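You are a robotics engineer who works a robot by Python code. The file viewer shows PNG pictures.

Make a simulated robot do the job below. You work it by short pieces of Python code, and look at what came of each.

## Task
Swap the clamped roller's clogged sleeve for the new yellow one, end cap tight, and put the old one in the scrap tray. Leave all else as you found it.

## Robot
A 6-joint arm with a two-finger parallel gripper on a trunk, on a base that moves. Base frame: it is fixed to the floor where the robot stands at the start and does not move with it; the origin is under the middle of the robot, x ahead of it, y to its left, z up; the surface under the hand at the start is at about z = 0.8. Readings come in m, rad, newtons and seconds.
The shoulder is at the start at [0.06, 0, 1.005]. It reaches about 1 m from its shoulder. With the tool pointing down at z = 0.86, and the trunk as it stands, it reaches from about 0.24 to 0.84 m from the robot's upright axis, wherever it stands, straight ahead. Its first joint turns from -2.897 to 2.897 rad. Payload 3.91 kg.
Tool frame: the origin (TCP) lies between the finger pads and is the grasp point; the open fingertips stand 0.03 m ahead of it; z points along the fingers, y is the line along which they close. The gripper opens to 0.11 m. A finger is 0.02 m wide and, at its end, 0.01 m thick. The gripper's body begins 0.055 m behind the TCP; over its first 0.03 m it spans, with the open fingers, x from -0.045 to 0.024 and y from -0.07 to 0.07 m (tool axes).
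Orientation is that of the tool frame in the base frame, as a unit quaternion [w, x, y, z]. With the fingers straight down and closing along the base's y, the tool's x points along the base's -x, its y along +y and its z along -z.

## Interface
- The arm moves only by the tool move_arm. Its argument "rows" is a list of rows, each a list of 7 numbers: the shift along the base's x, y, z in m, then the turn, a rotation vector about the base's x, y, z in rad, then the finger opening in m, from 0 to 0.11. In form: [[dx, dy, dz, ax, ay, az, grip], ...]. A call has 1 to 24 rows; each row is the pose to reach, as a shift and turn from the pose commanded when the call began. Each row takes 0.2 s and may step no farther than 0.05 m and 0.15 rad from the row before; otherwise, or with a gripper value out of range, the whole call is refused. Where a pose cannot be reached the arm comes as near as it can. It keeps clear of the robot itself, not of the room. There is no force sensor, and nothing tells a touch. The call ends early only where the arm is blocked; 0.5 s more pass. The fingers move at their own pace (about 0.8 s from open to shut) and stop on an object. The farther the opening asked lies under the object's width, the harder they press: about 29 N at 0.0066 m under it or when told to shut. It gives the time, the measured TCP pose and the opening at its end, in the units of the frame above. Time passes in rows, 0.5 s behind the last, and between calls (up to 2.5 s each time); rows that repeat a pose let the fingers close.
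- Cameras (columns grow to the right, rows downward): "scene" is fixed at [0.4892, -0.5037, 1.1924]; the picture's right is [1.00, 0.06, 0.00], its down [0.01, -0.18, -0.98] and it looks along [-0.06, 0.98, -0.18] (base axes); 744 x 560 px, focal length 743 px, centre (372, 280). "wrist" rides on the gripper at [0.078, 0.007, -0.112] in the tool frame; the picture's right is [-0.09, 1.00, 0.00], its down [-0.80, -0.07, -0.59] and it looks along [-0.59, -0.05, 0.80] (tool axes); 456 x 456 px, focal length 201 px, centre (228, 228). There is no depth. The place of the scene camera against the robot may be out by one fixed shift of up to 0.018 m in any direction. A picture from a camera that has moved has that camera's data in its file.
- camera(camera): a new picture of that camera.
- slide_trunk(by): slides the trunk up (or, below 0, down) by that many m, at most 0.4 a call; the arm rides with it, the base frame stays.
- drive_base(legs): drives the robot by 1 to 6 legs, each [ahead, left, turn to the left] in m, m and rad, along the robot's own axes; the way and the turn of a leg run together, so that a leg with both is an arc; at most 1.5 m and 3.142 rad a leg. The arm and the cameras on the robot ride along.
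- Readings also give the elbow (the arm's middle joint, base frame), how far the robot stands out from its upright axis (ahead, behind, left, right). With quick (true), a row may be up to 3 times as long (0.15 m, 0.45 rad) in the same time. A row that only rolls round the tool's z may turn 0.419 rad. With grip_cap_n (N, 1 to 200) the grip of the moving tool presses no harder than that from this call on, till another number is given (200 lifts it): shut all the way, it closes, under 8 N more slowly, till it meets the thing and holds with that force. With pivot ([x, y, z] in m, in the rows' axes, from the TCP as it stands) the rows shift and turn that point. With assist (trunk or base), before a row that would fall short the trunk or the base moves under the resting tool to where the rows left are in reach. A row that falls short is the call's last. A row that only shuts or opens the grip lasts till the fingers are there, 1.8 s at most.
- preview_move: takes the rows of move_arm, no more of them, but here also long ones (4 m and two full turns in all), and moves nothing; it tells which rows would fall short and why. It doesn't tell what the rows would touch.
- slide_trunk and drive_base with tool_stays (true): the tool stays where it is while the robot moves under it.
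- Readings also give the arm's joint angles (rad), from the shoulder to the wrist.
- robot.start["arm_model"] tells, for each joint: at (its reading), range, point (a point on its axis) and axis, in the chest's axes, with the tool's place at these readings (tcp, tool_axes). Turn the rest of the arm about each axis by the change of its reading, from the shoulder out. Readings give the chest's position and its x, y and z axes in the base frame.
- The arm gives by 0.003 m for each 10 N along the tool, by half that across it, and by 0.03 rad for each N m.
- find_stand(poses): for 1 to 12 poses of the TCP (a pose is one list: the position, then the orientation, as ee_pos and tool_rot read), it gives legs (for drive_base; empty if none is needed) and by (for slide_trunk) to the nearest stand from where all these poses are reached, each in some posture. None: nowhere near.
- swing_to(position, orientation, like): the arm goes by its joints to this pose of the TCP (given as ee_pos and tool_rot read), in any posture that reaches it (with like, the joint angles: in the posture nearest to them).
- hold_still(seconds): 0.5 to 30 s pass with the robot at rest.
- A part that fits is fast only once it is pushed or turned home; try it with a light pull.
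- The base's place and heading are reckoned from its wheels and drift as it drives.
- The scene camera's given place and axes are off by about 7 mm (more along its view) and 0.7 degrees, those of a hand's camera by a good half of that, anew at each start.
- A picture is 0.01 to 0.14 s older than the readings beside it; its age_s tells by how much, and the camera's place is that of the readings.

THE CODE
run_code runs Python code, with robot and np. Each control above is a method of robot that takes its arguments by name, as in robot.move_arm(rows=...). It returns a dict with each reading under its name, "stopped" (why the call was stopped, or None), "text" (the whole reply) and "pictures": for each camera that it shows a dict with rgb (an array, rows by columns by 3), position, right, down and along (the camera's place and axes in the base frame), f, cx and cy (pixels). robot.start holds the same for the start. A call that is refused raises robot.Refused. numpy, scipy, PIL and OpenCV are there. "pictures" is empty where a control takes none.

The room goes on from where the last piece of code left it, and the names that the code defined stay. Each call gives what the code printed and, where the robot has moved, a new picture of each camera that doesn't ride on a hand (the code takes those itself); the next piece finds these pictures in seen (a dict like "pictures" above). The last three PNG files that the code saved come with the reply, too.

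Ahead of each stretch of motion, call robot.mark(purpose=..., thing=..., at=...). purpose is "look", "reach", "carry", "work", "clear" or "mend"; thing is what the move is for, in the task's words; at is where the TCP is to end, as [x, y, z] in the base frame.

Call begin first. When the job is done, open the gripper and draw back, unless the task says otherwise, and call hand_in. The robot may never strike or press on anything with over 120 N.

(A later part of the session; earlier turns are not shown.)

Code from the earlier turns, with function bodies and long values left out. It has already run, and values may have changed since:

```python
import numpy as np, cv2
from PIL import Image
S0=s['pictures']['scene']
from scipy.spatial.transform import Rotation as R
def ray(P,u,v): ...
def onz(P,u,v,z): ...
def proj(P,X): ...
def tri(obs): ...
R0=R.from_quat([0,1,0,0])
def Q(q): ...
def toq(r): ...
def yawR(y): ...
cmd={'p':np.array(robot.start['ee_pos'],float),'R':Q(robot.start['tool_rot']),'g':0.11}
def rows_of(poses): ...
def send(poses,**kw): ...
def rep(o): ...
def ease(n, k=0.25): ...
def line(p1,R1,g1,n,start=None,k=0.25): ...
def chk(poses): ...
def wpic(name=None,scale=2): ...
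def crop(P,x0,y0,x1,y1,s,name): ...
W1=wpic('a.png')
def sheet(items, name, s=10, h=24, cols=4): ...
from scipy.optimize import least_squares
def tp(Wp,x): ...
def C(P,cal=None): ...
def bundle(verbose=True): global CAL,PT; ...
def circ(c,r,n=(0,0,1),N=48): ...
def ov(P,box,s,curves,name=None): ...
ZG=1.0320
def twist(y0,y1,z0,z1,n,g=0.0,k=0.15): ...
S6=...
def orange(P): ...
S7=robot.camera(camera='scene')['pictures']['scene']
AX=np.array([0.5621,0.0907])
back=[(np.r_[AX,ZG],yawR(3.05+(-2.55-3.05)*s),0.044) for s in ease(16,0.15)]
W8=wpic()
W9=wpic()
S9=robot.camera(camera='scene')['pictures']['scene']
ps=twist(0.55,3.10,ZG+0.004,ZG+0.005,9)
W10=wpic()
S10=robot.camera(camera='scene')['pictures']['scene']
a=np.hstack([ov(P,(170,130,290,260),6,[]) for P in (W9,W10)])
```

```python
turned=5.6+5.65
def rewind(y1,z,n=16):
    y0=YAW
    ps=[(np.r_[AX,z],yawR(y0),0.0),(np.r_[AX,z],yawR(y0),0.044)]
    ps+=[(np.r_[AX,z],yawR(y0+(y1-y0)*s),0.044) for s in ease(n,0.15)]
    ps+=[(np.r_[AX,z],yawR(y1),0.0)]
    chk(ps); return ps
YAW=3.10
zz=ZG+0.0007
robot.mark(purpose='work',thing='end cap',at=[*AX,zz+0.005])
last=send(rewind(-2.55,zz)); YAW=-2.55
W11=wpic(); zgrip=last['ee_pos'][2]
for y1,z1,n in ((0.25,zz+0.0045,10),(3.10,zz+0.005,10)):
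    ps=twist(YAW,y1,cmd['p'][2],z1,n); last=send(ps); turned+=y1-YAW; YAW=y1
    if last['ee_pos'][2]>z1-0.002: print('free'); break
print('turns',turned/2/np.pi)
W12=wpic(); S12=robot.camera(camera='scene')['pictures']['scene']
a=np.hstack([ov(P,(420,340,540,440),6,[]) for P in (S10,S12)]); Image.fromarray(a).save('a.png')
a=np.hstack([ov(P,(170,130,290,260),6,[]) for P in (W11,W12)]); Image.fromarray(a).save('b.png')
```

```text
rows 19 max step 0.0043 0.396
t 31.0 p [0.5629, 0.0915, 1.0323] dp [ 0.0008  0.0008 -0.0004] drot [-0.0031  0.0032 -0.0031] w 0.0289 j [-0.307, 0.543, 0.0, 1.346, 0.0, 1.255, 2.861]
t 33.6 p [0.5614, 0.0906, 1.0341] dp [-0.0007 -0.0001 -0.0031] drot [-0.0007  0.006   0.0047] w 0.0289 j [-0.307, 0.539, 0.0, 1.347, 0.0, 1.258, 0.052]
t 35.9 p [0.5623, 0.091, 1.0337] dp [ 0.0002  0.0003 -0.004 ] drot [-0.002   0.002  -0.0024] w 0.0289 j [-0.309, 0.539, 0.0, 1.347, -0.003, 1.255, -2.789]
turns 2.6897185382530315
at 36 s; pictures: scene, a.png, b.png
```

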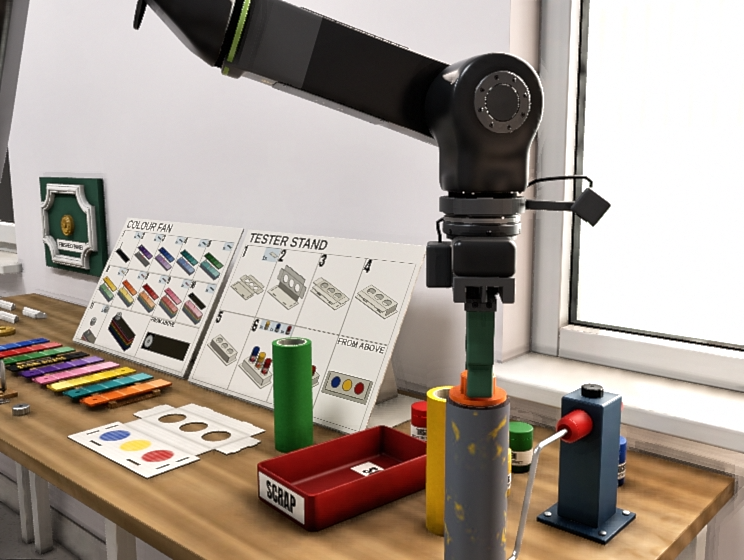

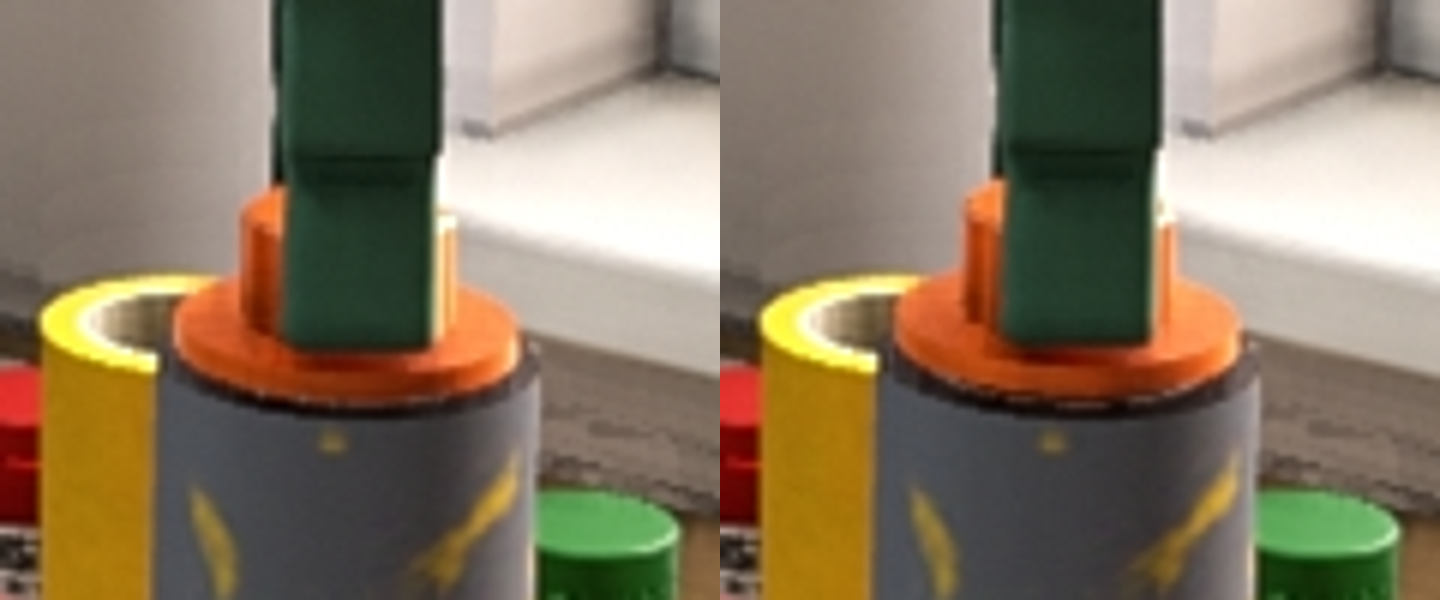

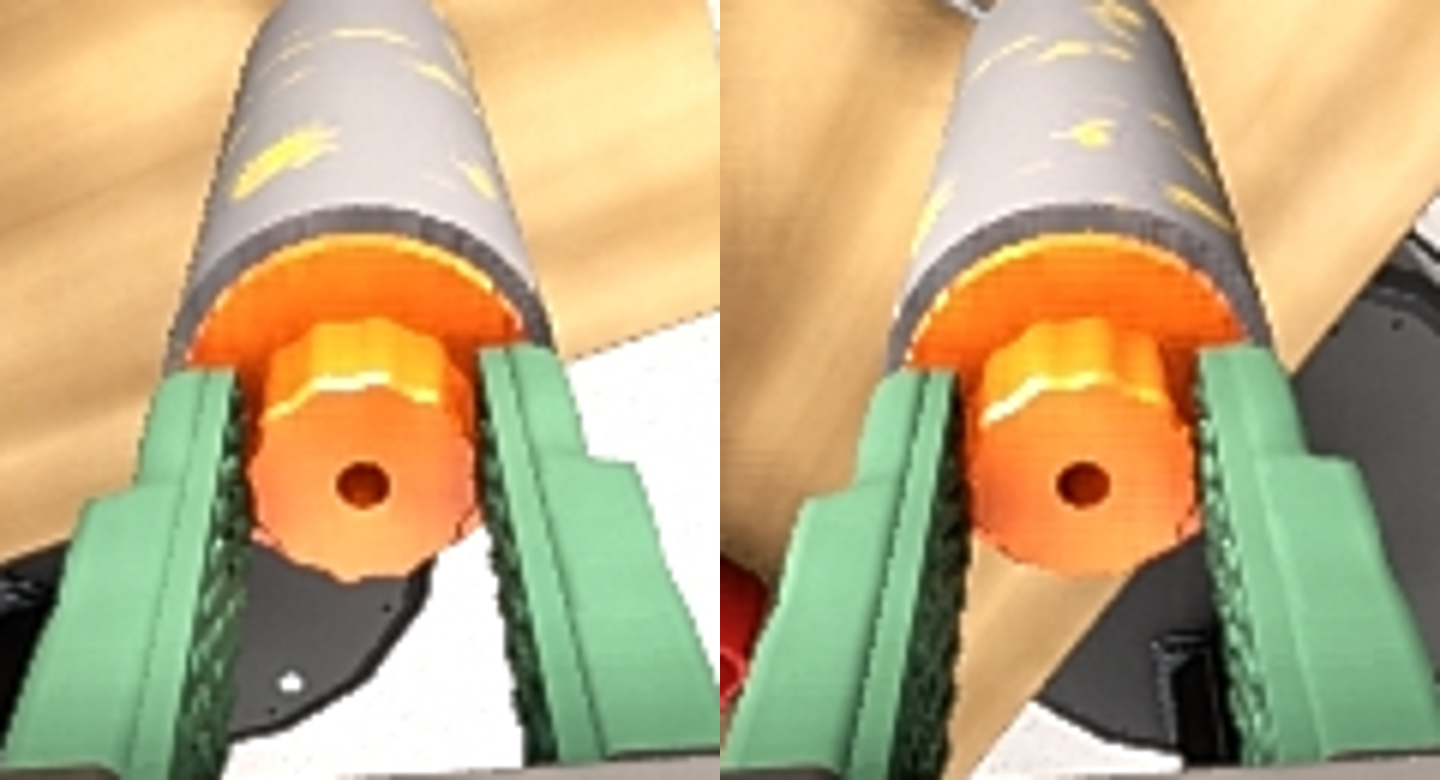

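```python
zz=ZG+0.0015
robot.mark(purpose='work',thing='end cap',at=[*AX,zz+0.005])
last=send(rewind(-2.55,zz)); YAW=-2.55
W13=wpic()
for y1,z1,n in ((0.25,zz+0.005,10),(3.10,zz+0.0055,10)):
    ps=twist(YAW,y1,cmd['p'][2],z1,n); last=send(ps); turned+=y1-YAW; YAW=y1
    if last['ee_pos'][2]>z1-0.002: print('free'); break
print('turns',turned/2/np.pi)
W14=wpic(); S14=robot.camera(camera='scene')['pictures']['scene']
a=np.hstack([ov(P,(420,340,540,440),6,[]) for P in (S12,S14)]); Image.fromarray(a).save('a.png')
a=np.hstack([ov(P,(170,130,290,260),6,[]) for P in (W13,W14)]); Image.fromarray(a).save('b.png')
```

```text
rows 19 max step 0.0042 0.396
t 41.3 p [0.5626, 0.0915, 1.0338] dp [0.0005 0.0008 0.0003] drot [0.     0.     0.0007] w 0.0288 j [-0.307, 0.543, 0.0, 1.344, 0.0, 1.257, 2.855]
t 43.7 p [0.5613, 0.0906, 1.034] dp [-0.0008 -0.0001 -0.0045] drot [-0.001   0.0079 -0.0033] w 0.0288 j [-0.307, 0.541, 0.0, 1.344, 0.002, 1.265, 0.059]
t 46.1 p [0.5624, 0.0918, 1.0352] dp [ 0.0003  0.0011 -0.0038] drot [-0.004   0.0001 -0.0024] w 0.0288 j [-0.307, 0.539, 0.0, 1.344, -0.003, 1.258, -2.791]
turns 3.5889439667222405
at 46 s; pictures: scene, a.png, b.png
```

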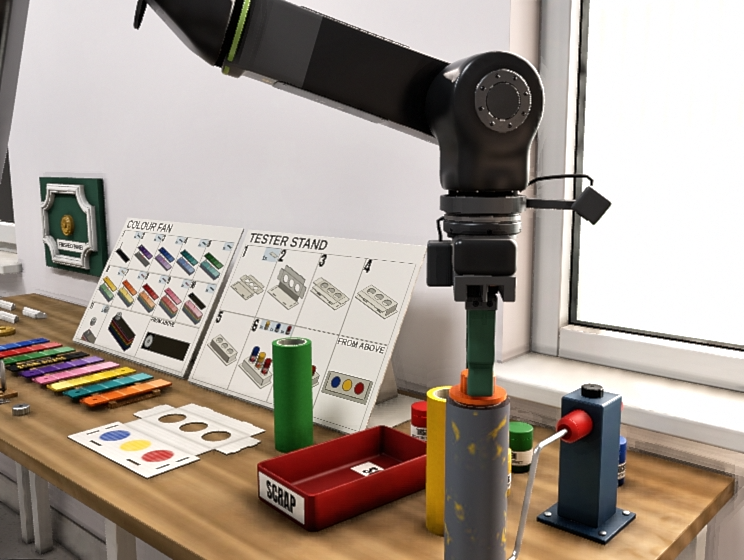

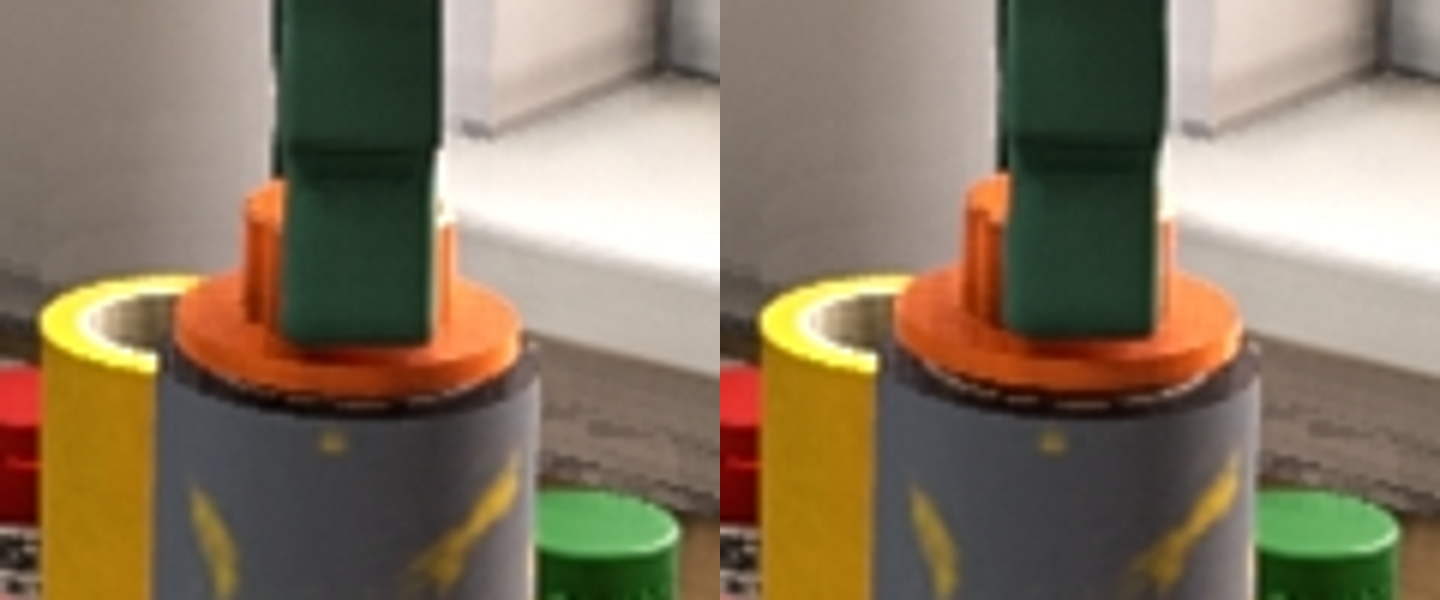

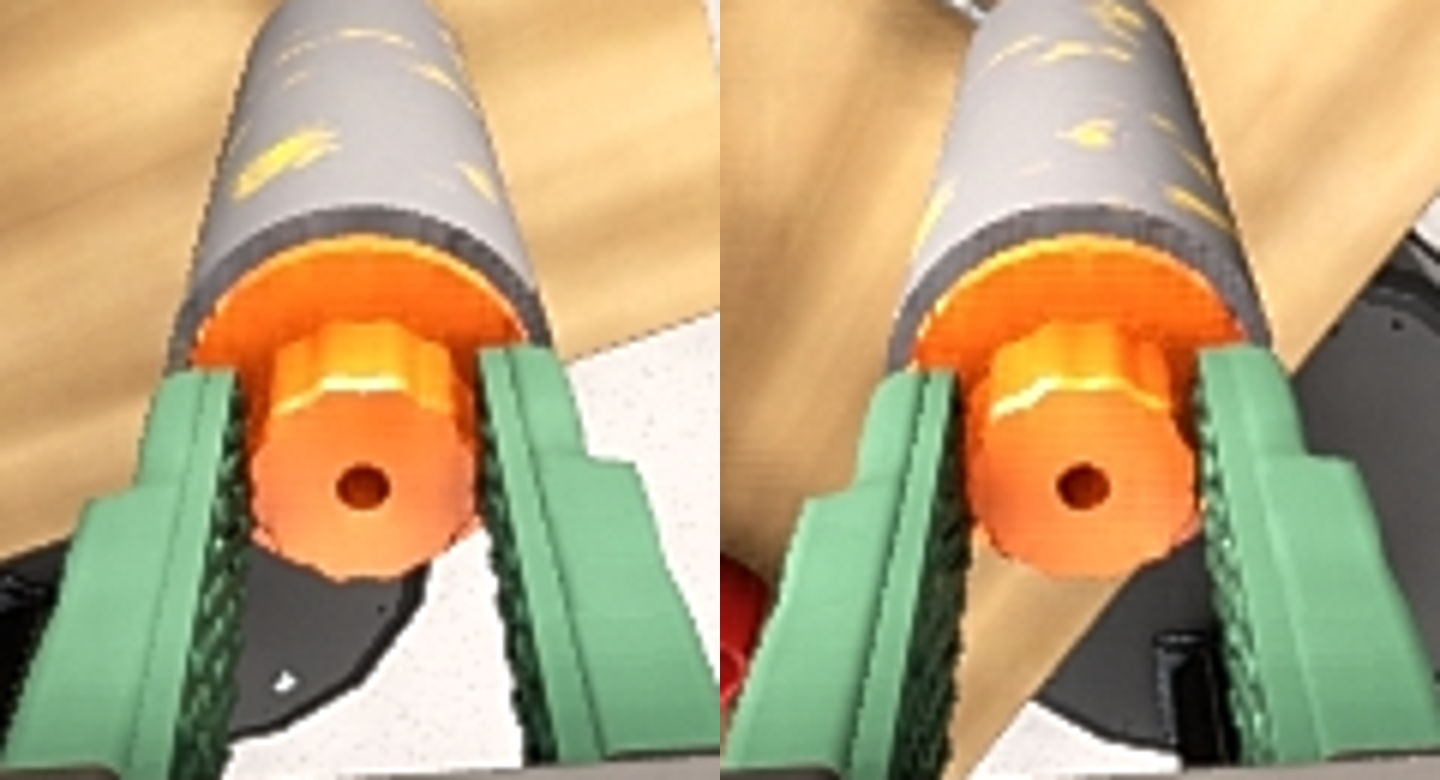

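```python
def stroke(zz):
    global last,YAW,turned
    robot.mark(purpose='work',thing='end cap',at=[*AX,zz+0.005])
    last=send(rewind(-2.55,zz)); YAW=-2.55
    Wa=wpic(); free=False
    for y1,z1,n in ((0.25,zz+0.005,10),(3.10,zz+0.0055,10)):
        ps=twist(YAW,y1,cmd['p'][2],z1,n); last=send(ps); turned+=y1-YAW; YAW=y1
        if last['ee_pos'][2]>z1-0.002: print('free'); free=True; break
    print('turns',turned/2/np.pi)
    return Wa,free
W15,free=stroke(ZG+0.0027)
W16=wpic(); S16=robot.camera(camera='scene')['pictures']['scene']
a=np.hstack([ov(P,(420,340,540,440),6,[]) for P in (S14,S16)]); Image.fromarray(a).save('a.png')
a=np.hstack([ov(P,(170,130,290,260),6,[]) for P in (W15,W16)]); Image.fromarray(a).save('b.png')
```

```text
rows 19 max step 0.0043 0.396
t 51.3 p [0.5631, 0.0921, 1.0343] dp [ 0.001   0.0014 -0.0004] drot [-0.0044  0.0007  0.0051] w 0.0283 j [-0.309, 0.543, 0.0, 1.342, -0.003, 1.258, 2.855]
t 53.7 p [0.5619, 0.0914, 1.038] dp [-0.0002  0.0007 -0.0017] drot [-0.0027  0.0057 -0.0013] w 0.0283 j [-0.307, 0.536, 0.0, 1.339, -0.002, 1.271, 0.059]
free
turns 4.034577807379548
at 54 s; pictures: scene, a.png, b.png
```

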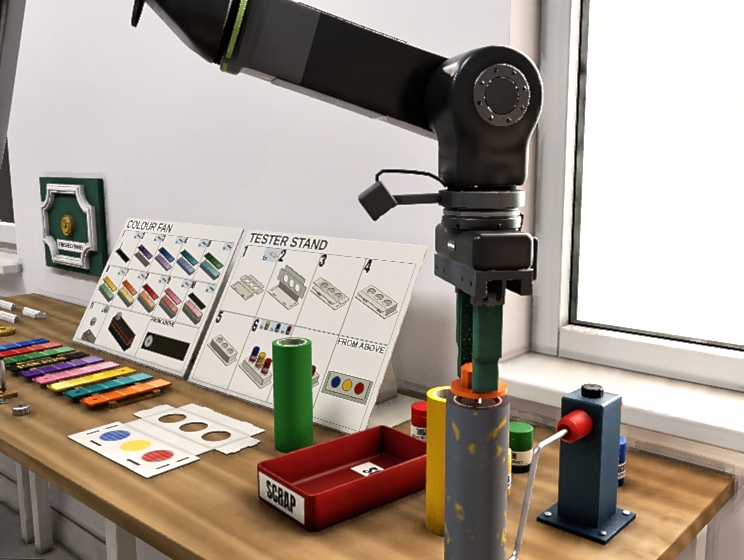

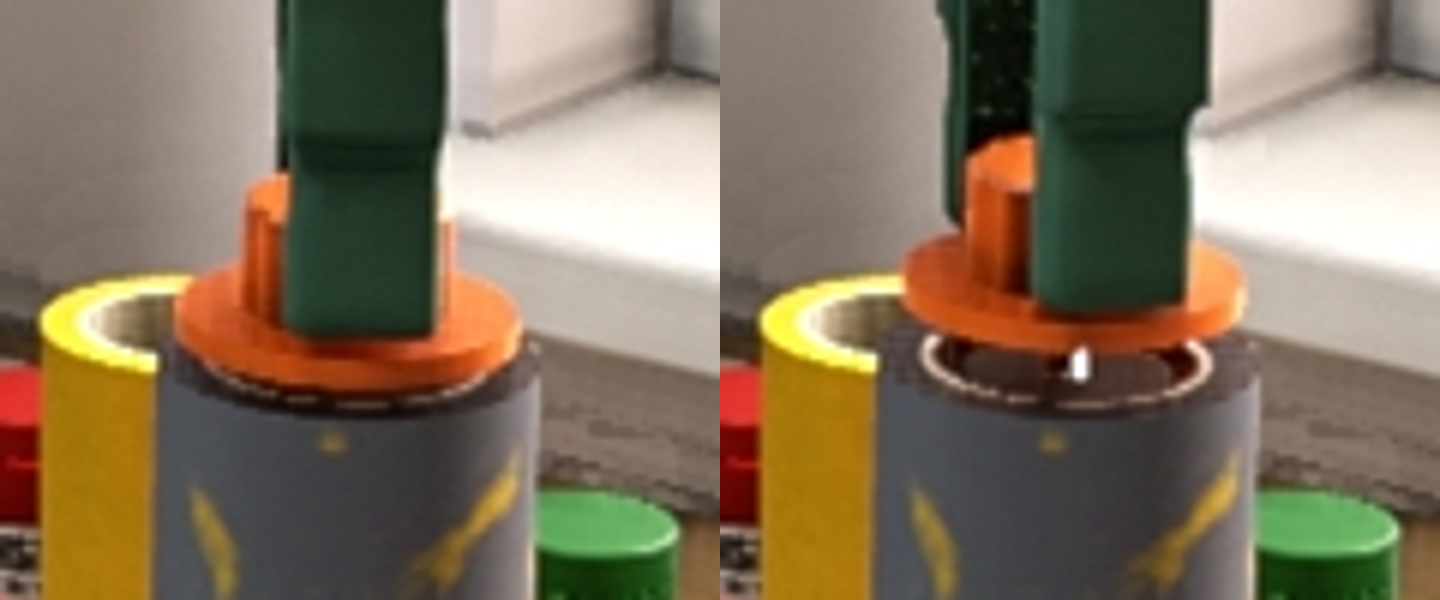

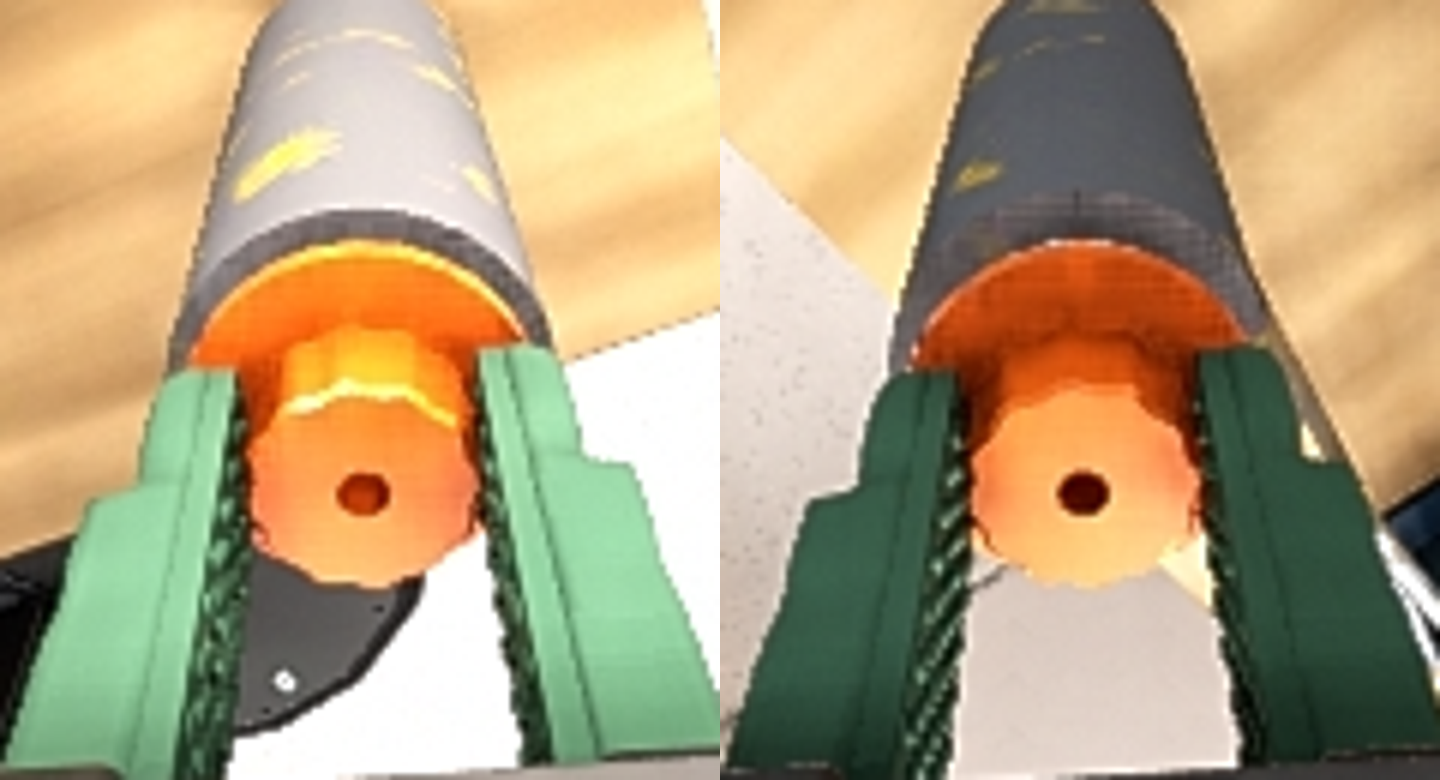

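```python
crop(W1,240,0,400,110,8,'a.png')
crop(S0,250,415,440,540,7,'b.png')
Image.fromarray(W16['rgb']).resize((912,912),Image.LANCZOS).save('c.png')
print(last['text'])
```

```text
time: 53.7
ee_pos: [0.5619, 0.0914, 1.038]
tool_rot: [-0.003, -0.124, 0.992, -0.001]
width: 0.0283
joint angles: [-0.307, 0.536, 0.0, 1.339, -0.002, 1.271, 0.059]
elbow: [0.2282, 0.0505, 1.4024]
joints allow a turn about the tool's z of: [2.967, -2.967]
trunk travel left (down, up): [-0.42, 0.12]
robot x, y, heading: [0.0006, 0.0009, -0.002]
stands out: [0.609, 0.28, 0.28, 0.28]
chest position: [0.0015, -0.0002, 1.0044]
chest axes: [[1.0, -0.0001, -0.0007], [0.0001, 1.0, -0.0004], [0.0007, 0.0004, 1.0]]
at 54 s; pictures: a.png, b.png, c.png
```

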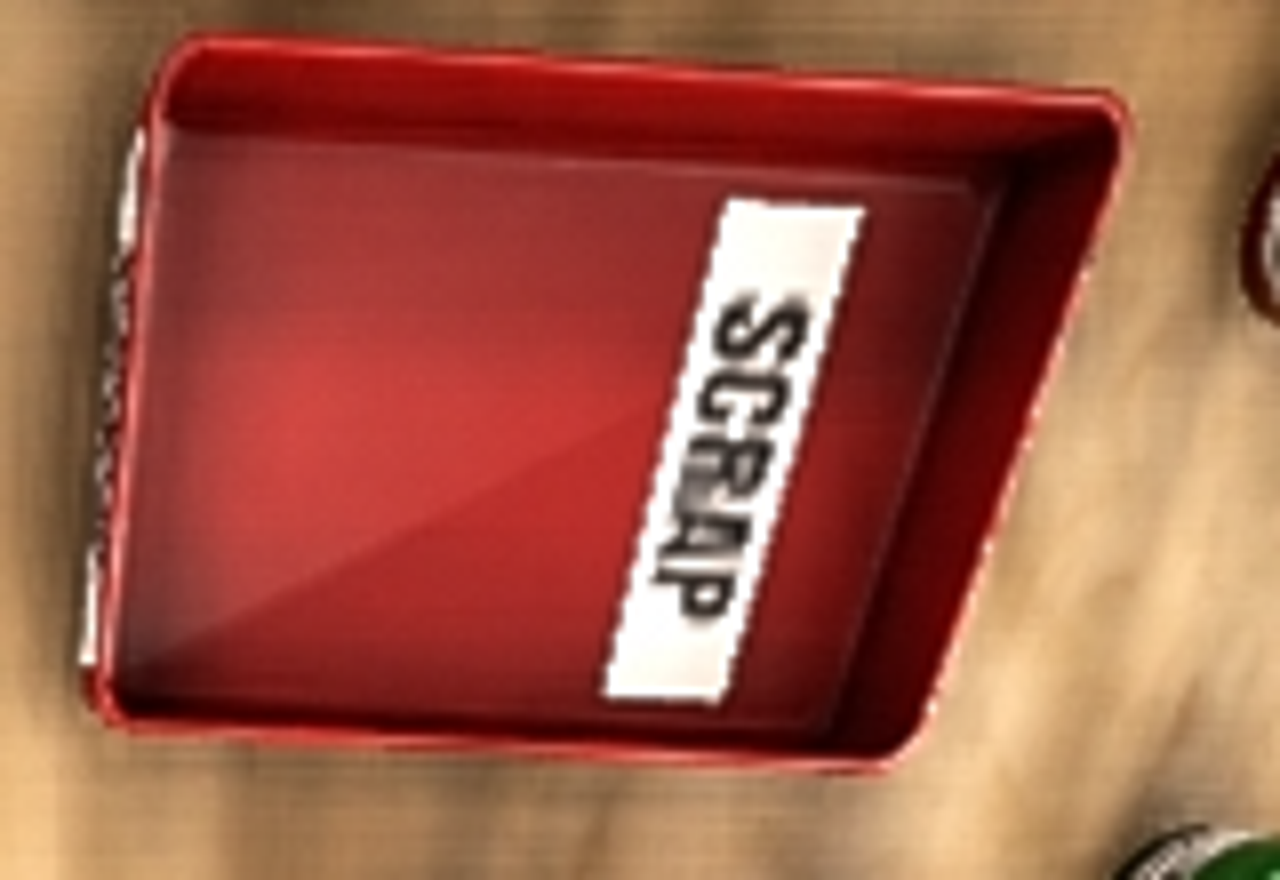

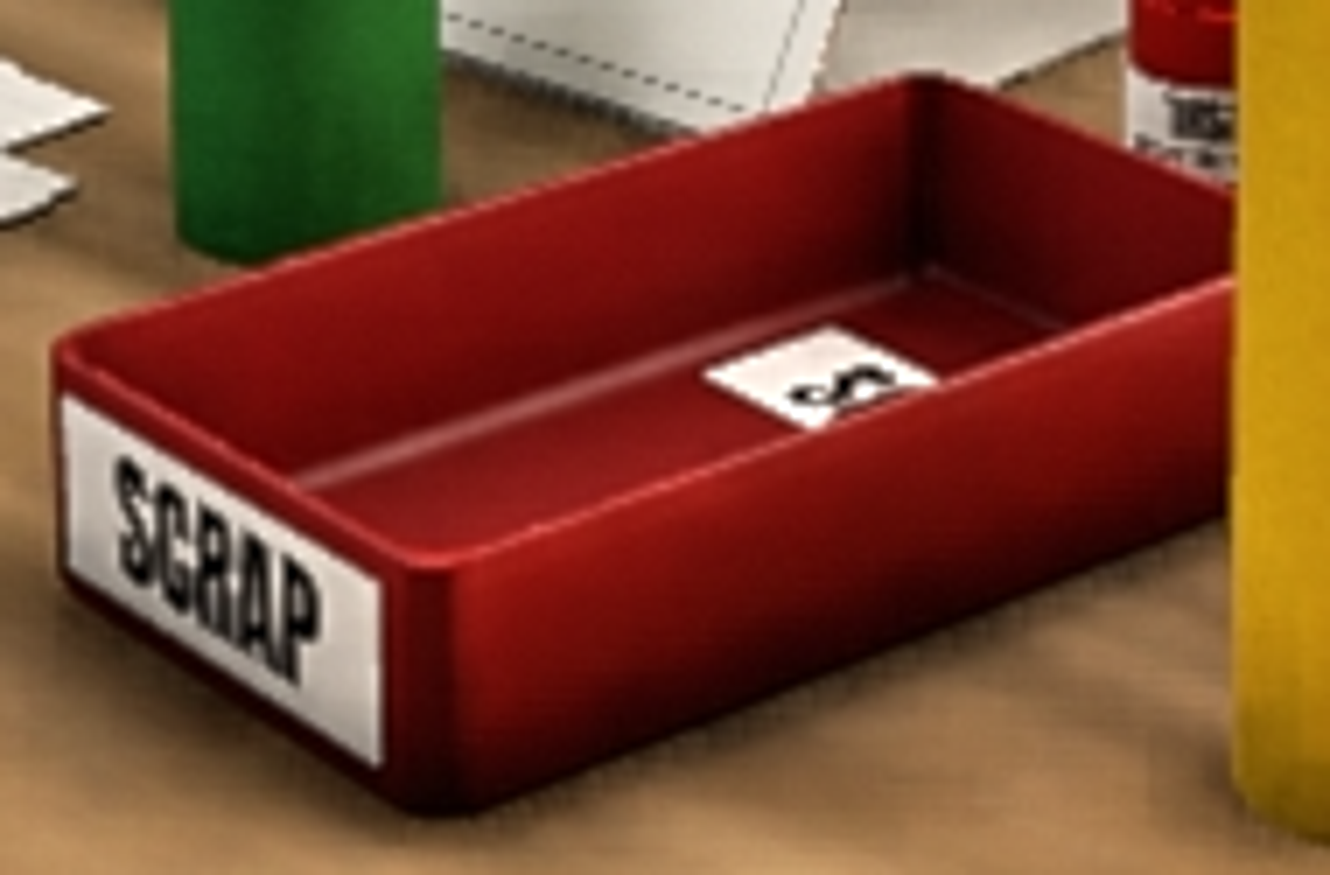

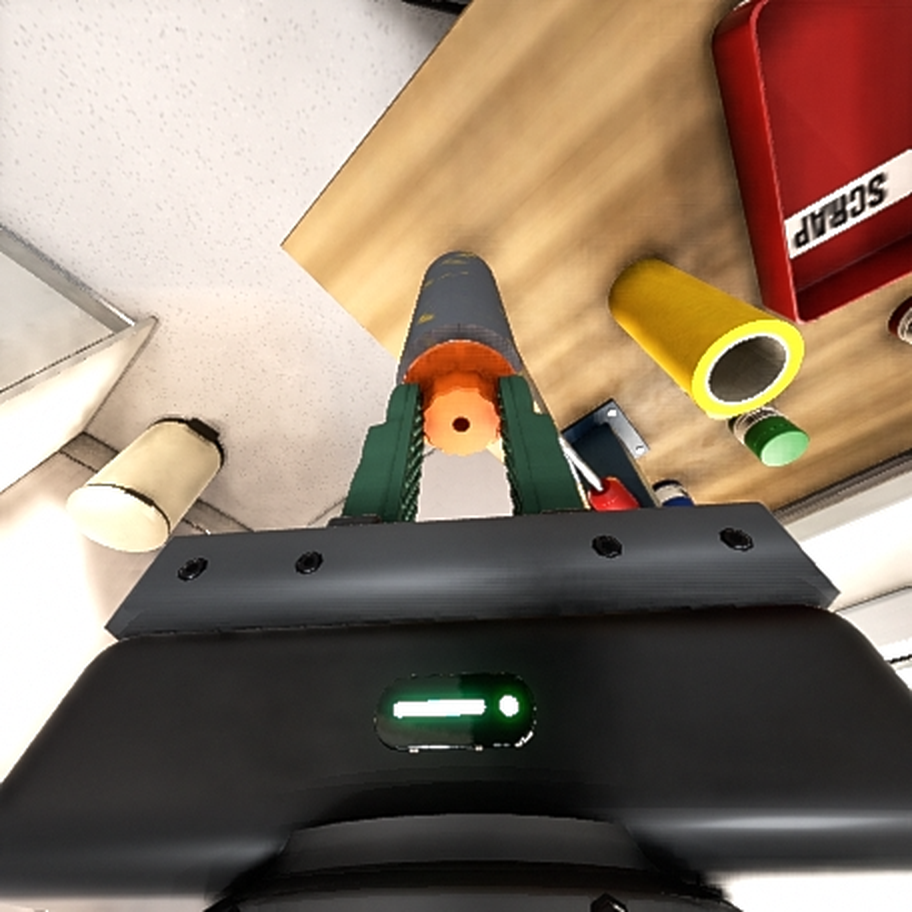

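```python
w=lambda x,y:(240+x/8,y/8)
s_=lambda x,y:(250+x/7,415+y/7)
print(tri([(C(W1),*w(100,730)),(C(S0),*s_(430,572))]))
print(tri([(C(W1),*w(160,32)),(C(S0),*s_(42,347))]))
print(tri([(C(W1),*w(1140,92)),(C(S0),*s_(922,68))]))
print('label',tri([(C(W1),*w(728,198)),(C(S0),*s_(703,374))]),tri([(C(W1),*w(866,208)),(C(S0),*s_(830,326))]))
cs=np.array([onz(C(W1),*w(*p),0.84) for p in ((98,730),(160,30),(1140,92),(912,775))]); print(cs)
print('sides',[np.linalg.norm(cs[i]-cs[(i+1)%4]) for i in range(4)],'centre',cs.mean(0))
d=(cs[2]-cs[1]+cs[3]-cs[0]); print('heading',np.arctan2(d[1],d[0]))
for n,(u,v) in dict(red=(862/2,35/2),yel=(711/2,261/2),grn=(803/2,233/2),blu=(800/2,332/2)).items(): print(n,onz(C(W1),u,v,0.85))
def path(way,n,k=0.25,wr=0.25,blend=0.5):
    """way: list of (p,R,g) after the present pose; corners are rounded; n rows with eased speed"""
    pts=[(cmd['p'],cmd['R'],cmd['g'])]+[(np.array(p,float),r,g) for p,r,g in way]
    L=[max(np.linalg.norm(b[0]-a[0]),wr*(b[1]*a[1].inv()).magnitude(),1e-4) for a,b in zip(pts,pts[1:])]
    S=np.r_[0,np.cumsum(L)]
    def lin(s):
        i=min(np.searchsorted(S,s,side='right')-1,len(L)-1); i=max(i,0); t=(s-S[i])/L[i]; a,b=pts[i],pts[i+1]
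        return (a[0]+(b[0]-a[0])*t,R.from_rotvec((b[1]*a[1].inv()).as_rotvec()*t)*a[1],a[2]+(b[2]-a[2])*t)
    mix=lambda a,b,t:(a[0]+(b[0]-a[0])*t,R.from_rotvec((b[1]*a[1].inv()).as_rotvec()*t)*a[1],a[2]+(b[2]-a[2])*t)
    def at(s):
        for i in range(1,len(L)):
            b=blend*min(L[i-1],L[i])
            if abs(s-S[i])<b:
                t=(s-S[i]+b)/(2*b)
                return mix(mix(lin(S[i]-b),pts[i],t),mix(pts[i],lin(S[i]+b),t),t)
        return lin(s)
    return [at(s*S[-1]) for s in ease(n,k)]
SP=np.array([0.44,0.125])
ps=path([([*AX,1.085],yawR(0.25),0),([0.47,0.118,1.06],yawR(0.1),0),([*SP,0.97],yawR(0),0),([*SP,0.85],yawR(0),0)],14); chk(ps)
for p,r,g in ps: print(p)
```

```text
(array([0.4011, 0.2155, 0.8429]), [array([-0.1, -0.1]), array([ 0.3, -0.1])])
(array([0.3235, 0.2992, 0.8414]), [array([0.5, 0.6]), array([-1.,  0.])])
(array([0.4682, 0.4339, 0.8422]), [array([0.2, 0.3]), array([-0.3,  0.1])])
label (array([0.4296, 0.3822, 0.8019]), [array([0.1, 0.2]), array([-0.2,  0. ])]) (array([0.4524, 0.4031, 0.8028]), [array([-0.1, -0. ]), array([ 0.1, -0. ])])
[[0.4014 0.2153 0.84  ]
 [0.3221 0.2994 0.84  ]
 [0.4682 0.4349 0.84  ]
 [0.5488 0.3514 0.84  ]]
sides [np.float64(0.11563558067526318), np.float64(0.19930764779259205), np.float64(0.11602814567978742), np.float64(0.20063992273110084)] centre [0.4351 0.3253 0.84  ]
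heading 0.7465010734698119
red [0.5273 0.4825 0.85  ]
yel [0.6045 0.3245 0.85  ]
grn [0.6444 0.4017 0.85  ]
blu [0.7506 0.3651 0.85  ]
rows 14 max step 0.0313 0.046
[0.5621 0.0907 1.0489]
[0.5619 0.0908 1.0668]
[0.5516 0.0938 1.0802]
[0.5244 0.1019 1.0748]
[0.4966 0.1101 1.0654]
[0.4748 0.1163 1.0492]
[0.4593 0.1205 1.0259]
[0.4495 0.1228 0.9967]
[0.4433 0.1242 0.9664]
[0.4403 0.1249 0.9355]
[0.44   0.125  0.9042]
[0.44   0.125  0.8772]
[0.44   0.125  0.8591]
[0.44  0.125 0.85 ]
at 54 s; pictures: none, as the robot has not moved
```

```python
robot.mark(purpose='carry',thing='end cap',at=[*SP,0.8355])
ps=path([([*AX,1.088],yawR(0.25),0),([0.47,0.118,1.06],yawR(0.1),0),([*SP,0.97],yawR(0),0),([*SP,0.842],yawR(0),0)],15)
ps+=[(np.r_[SP,z],yawR(0),0) for z in (0.838,0.8355)]
chk(ps); last=send(ps)
W17=wpic('a.png'); S17=robot.camera(camera='scene')['pictures']['scene']
crop(S17,420,350,540,450,9,'b.png')
```

```text
rows 17 max step 0.0301 0.045
t 57.4 p [0.4402, 0.1248, 0.8346] dp [ 0.0002 -0.0002 -0.0009] drot [ 0.004  0.008 -0.002] w 0.0283 j [-0.478, 0.691, 0.0, 1.855, 0.007, 0.597, 0.473]
at 57 s; pictures: scene, a.png, b.png
```

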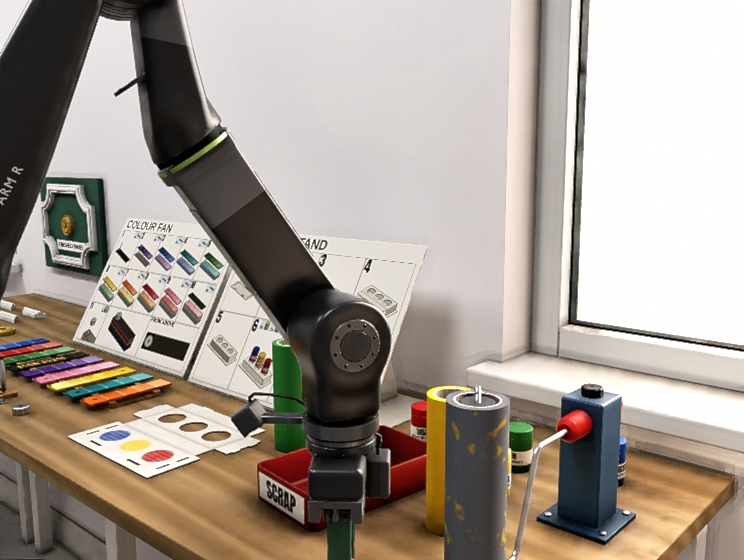

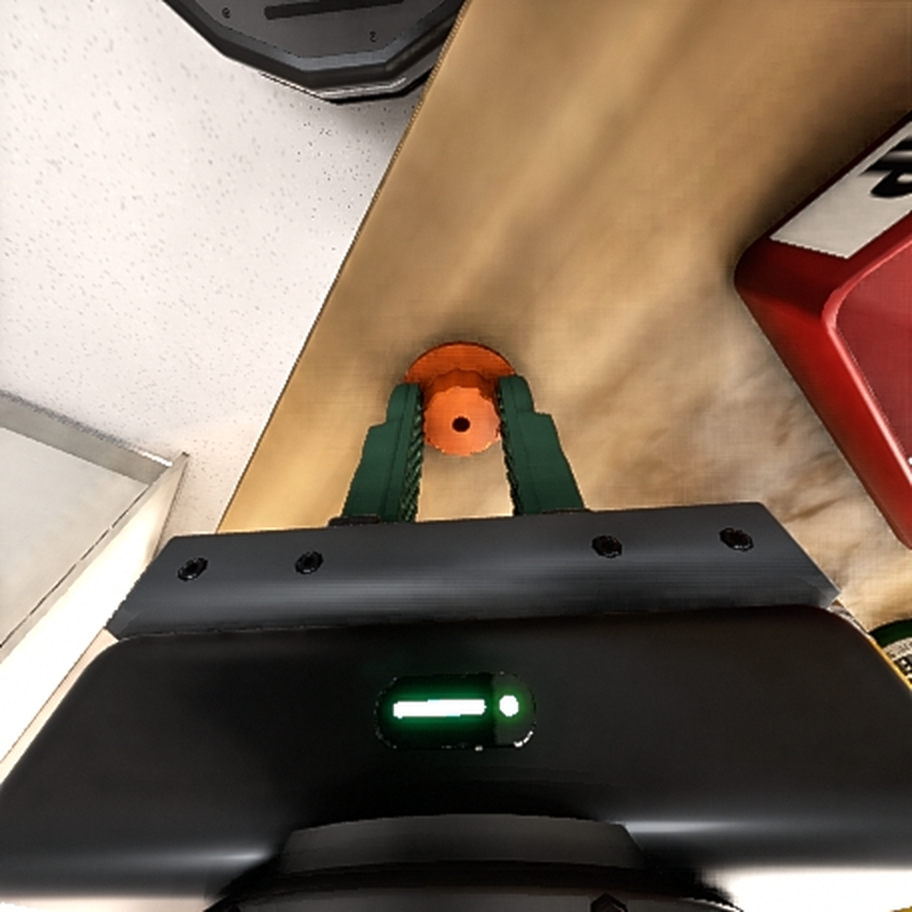

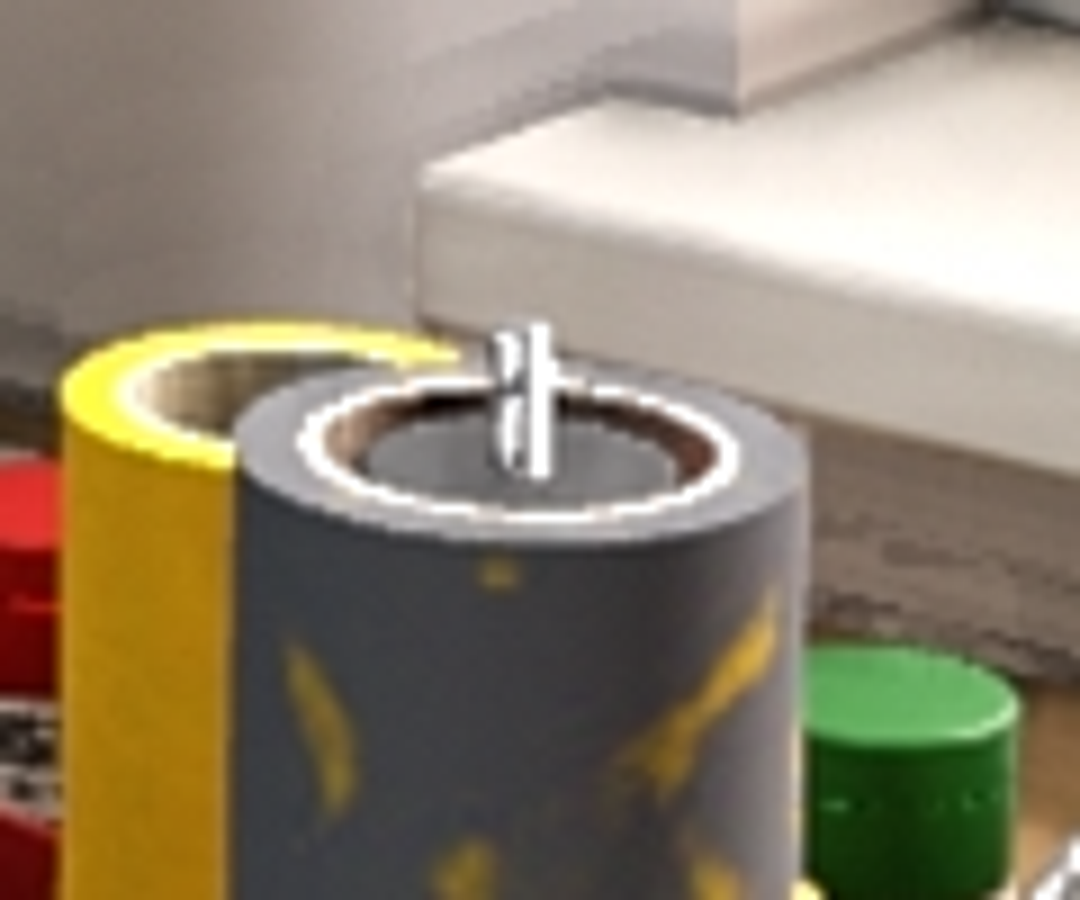

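```python
AM=robot.start['arm_model']
def fk(q):
    Rm=np.eye(3);t=np.zeros(3);pts=[]
    for i in range(7):
        ax=np.array(AM['axis'][i]);p=np.array(AM['point'][i])
        pts.append(Rm@p+t)
        if np.linalg.norm(ax)<0.5: continue
        Ri=R.from_rotvec(ax/np.linalg.norm(ax)*(q[i]-AM['at'][i])).as_matrix()
        t=t+Rm@(p-Ri@p);Rm=Rm@Ri
    ch=np.array([0,0,1.0044])
    return Rm@np.array(AM['tcp'])+t+ch,R.from_matrix(Rm@np.array(AM['tool_axes']).T),np.array(pts)+ch
def ik(p,r,q0):
    idx=[0,1,3,4,5,6]
    def f(x):
        q=np.zeros(7);q[idx]=x;a,b,_=fk(q); return np.r_[a-p,0.3*(b*r.inv()).as_rotvec()]
    s=least_squares(f,np.array(q0)[idx]);q=np.zeros(7);q[idx]=s.x;return q
def tiltR(h,th): return R.from_rotvec([0,0,h])*R.from_rotvec([0,-th,0])*R0
def hand_pts(g):
    P=[]
    for s in(-1,1):
        for x in(-.01,.01):
            for z in np.linspace(-.055,.03,8):
                for y in(g/2,g/2+(.01 if z>0.005 else .018)): P.append([x,s*y,z])
    for x in np.linspace(-.05,.03,5):
        for y in np.linspace(-.07,.07,8):
            for z in(-.055,-.085,-.115): P.append([x,y,z])
    for x in(.06,.10):
        for y in(-.02,.035):
            for z in(-.09,-.14): P.append([x,y,z])
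    for z in(-.14,-.18,-.22,-.25):
        for a in np.arange(8)*np.pi/4: P.append([.05*np.cos(a),.05*np.sin(a),z])
    return np.array(P)
OBS={'roller':(0.562,0.0905,0.027,1.006),'yellow':(0.5507,0.2445,0.028,0.95),'green':(0.345,0.463,0.028,0.95),'clamp':(0.702,0.2615,0.045,0.955),'cap':(0.44,0.125,0.024,0.82),'ypot':(0.6045,0.3245,0.023,0.86),'rpot':(0.527,0.4825,0.023,0.86)}
def clear(ps,extra=None,show=True):
    q=np.array(last['joint angles'])
    for p,r,g in ps:
        q=ik(p,r,q)
        P=hand_pts(max(g,0.028))
        if extra is not None: P=np.vstack([P,extra])
        X=p+r.apply(P); d={}
        for n,(x,y,rad,zt) in OBS.items():
            a=np.hypot(X[:,0]-x,X[:,1]-y)-rad;b=X[:,2]-zt
            d[n]=np.min(np.where((a>0)&(b>0),np.hypot(a,b),np.maximum(a,b)))
        k=sorted(d,key=d.get)[:2]
        if show: print(np.round(p,3),np.round(q[[0,1,3,4,5,6]],2),'g',round(g,3),[(n,round(d[n],3)) for n in k],'zmin',round(X[:,2].min(),3))
H=0.7465;TH=np.radians(65)
RG=tiltR(H,TH); zt=RG.apply([0,0,1])
GP=np.array([0.562,0.0905,0.9345]); PG=GP-0.012*zt
pre=PG-0.065*zt
way=[([*SP,0.875],yawR(0),0.055),([0.445,0.075,0.96],tiltR(0.75,0.45),0.08),(PG-0.10*zt+[0,0,-0.005],RG,0.085),(pre,RG,0.085)]
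ps=path(way,17); chk(ps); clear(ps)
print(robot.preview_move(rows=rows_of(ps))['text'])
```

```text
rows 17 max step 0.0178 0.132
[0.44  0.125 0.844] [-0.48  0.67  1.86 -0.    0.61  0.48] g 0.012 [('cap', np.float64(-0.006)), ('roller', np.float64(0.045))] zmin 0.814
[0.44  0.125 0.861] [-0.48  0.63  1.85 -0.    0.66  0.48] g 0.035 [('cap', np.float64(0.011)), ('roller', np.float64(0.045))] zmin 0.831
[0.44  0.122 0.879] [-0.48  0.58  1.86 -0.    0.67  0.44] g 0.055 [('cap', np.float64(0.029)), ('roller', np.float64(0.045))] zmin 0.848
[0.441 0.115 0.892] [-0.46  0.53  1.89 -0.    0.63  0.32] g 0.06 [('cap', np.float64(0.042)), ('roller', np.float64(0.045))] zmin 0.86
[0.442 0.108 0.905] [-0.44  0.48  1.92  0.02  0.58  0.17] g 0.064 [('roller', np.float64(0.044)), ('cap', np.float64(0.055))] zmin 0.872
[0.442 0.1   0.917] [-0.4   0.44  1.95  0.07  0.54 -0.02] g 0.067 [('roller', np.float64(0.044)), ('cap', np.float64(0.067))] zmin 0.884
[0.443 0.092 0.93 ] [-0.36  0.39  1.96  0.15  0.51 -0.24] g 0.071 [('roller', np.float64(0.045)), ('cap', np.float64(0.08))] zmin 0.897
[0.445 0.084 0.942] [-0.31  0.35  1.96  0.27  0.49 -0.49] g 0.075 [('roller', np.float64(0.048)), ('cap', np.float64(0.091))] zmin 0.909
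[0.449 0.076 0.951] [-0.24  0.33  1.95  0.45  0.48 -0.77] g 0.077 [('roller', np.float64(0.05)), ('cap', np.float64(0.101))] zmin 0.919
[0.453 0.067 0.959] [-0.15  0.31  1.94  0.67  0.49 -1.1 ] g 0.08 [('roller', np.float64(0.046)), ('cap', np.float64(0.109))] zmin 0.928
[0.46  0.057 0.965] [-0.03  0.32  1.93  0.93  0.54 -1.44] g 0.081 [('roller', np.float64(0.045)), ('cap', np.float64(0.115))] zmin 0.935
[0.467 0.047 0.969] [ 0.1   0.34  1.93  1.19  0.62 -1.77] g 0.083 [('roller', np.float64(0.044)), ('cap', np.float64(0.121))] zmin 0.941
[0.476 0.037 0.972] [ 0.21  0.39  1.93  1.4   0.74 -2.04] g 0.084 [('roller', np.float64(0.046)), ('cap', np.float64(0.127))] zmin 0.944
[0.483 0.027 0.975] [ 0.31  0.45  1.93  1.54  0.87 -2.23] g 0.085 [('roller', np.float64(0.051)), ('cap', np.float64(0.135))] zmin 0.931
[0.493 0.028 0.974] [ 0.33  0.49  1.92  1.62  0.92 -2.32] g 0.085 [('roller', np.float64(0.047)), ('cap', np.float64(0.136))] zmin 0.922
[0.505 0.037 0.97 ] [ 0.3   0.52  1.9   1.65  0.9  -2.33] g 0.085 [('roller', np.float64(0.036)), ('yellow', np.float64(0.131))] zmin 0.917
[0.511 0.043 0.967] [ 0.28  0.53  1.89  1.67  0.89 -2.34] g 0.085 [('roller', np.float64(0.03)), ('yellow', np.float64(0.124))] zmin 0.914
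every row is in reach
at 57 s; pictures: scene
```

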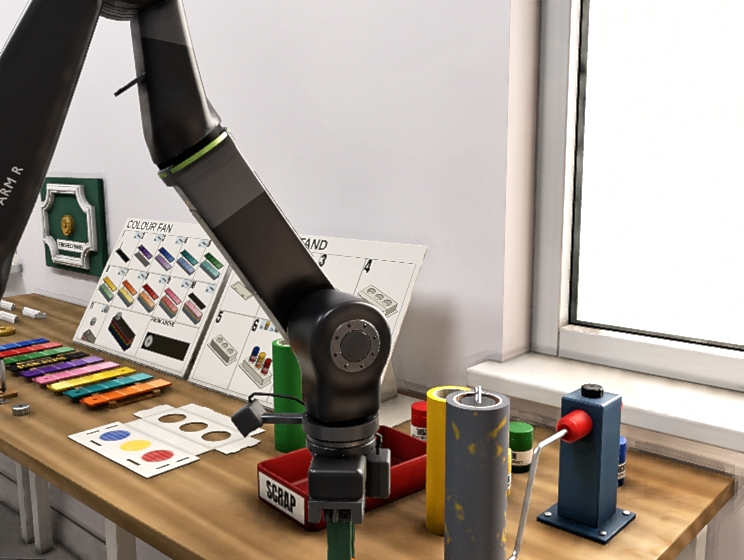

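```python
robot.mark(purpose='clear',thing='end cap',at=[*SP,0.875])
last=send([(cmd['p'],cmd['R'],0.048)])
W18=wpic()
robot.mark(purpose='reach',thing='clogged sleeve',at=list(PG))
way=[([*SP,0.875],yawR(0),0.06),([0.445,0.075,0.96],tiltR(0.75,0.45),0.08),(PG-0.095*zt+[0,0,-0.004],RG,0.085),(pre,RG,0.085)]
ps=path(way,17); chk(ps)
last=send(ps)
W19=wpic()
sl=[circ([0.562,0.0905,0.9945],0.0265),circ([0.562,0.0905,0.8445],0.0265),circ(GP,0.0265)]
ov(W19,(0,0,456,300),3,sl,'a.png')
a=np.hstack([ov(P,(170,130,290,260),6,[]) for P in (W17,W18)]); Image.fromarray(a).save('b.png')
```

```text
t 58.2 p [0.4399, 0.1242, 0.8361] dp [-0.0001 -0.0008  0.0006] drot [ 0.002  0.002 -0.004] w 0.0484 j [-0.48, 0.691, 0.0, 1.861, 0.003, 0.59, 0.478]
rows 17 max step 0.0178 0.131
t 62.1 p [0.5104, 0.0425, 0.9673] dp [-0.0004 -0.0006  0.0003] drot [0.0027 0.0042 0.0013] w 0.0843 j [0.278, 0.529, 0.0, 1.895, 1.67, 0.892, -2.332]
at 62 s; pictures: scene, a.png, b.png
```

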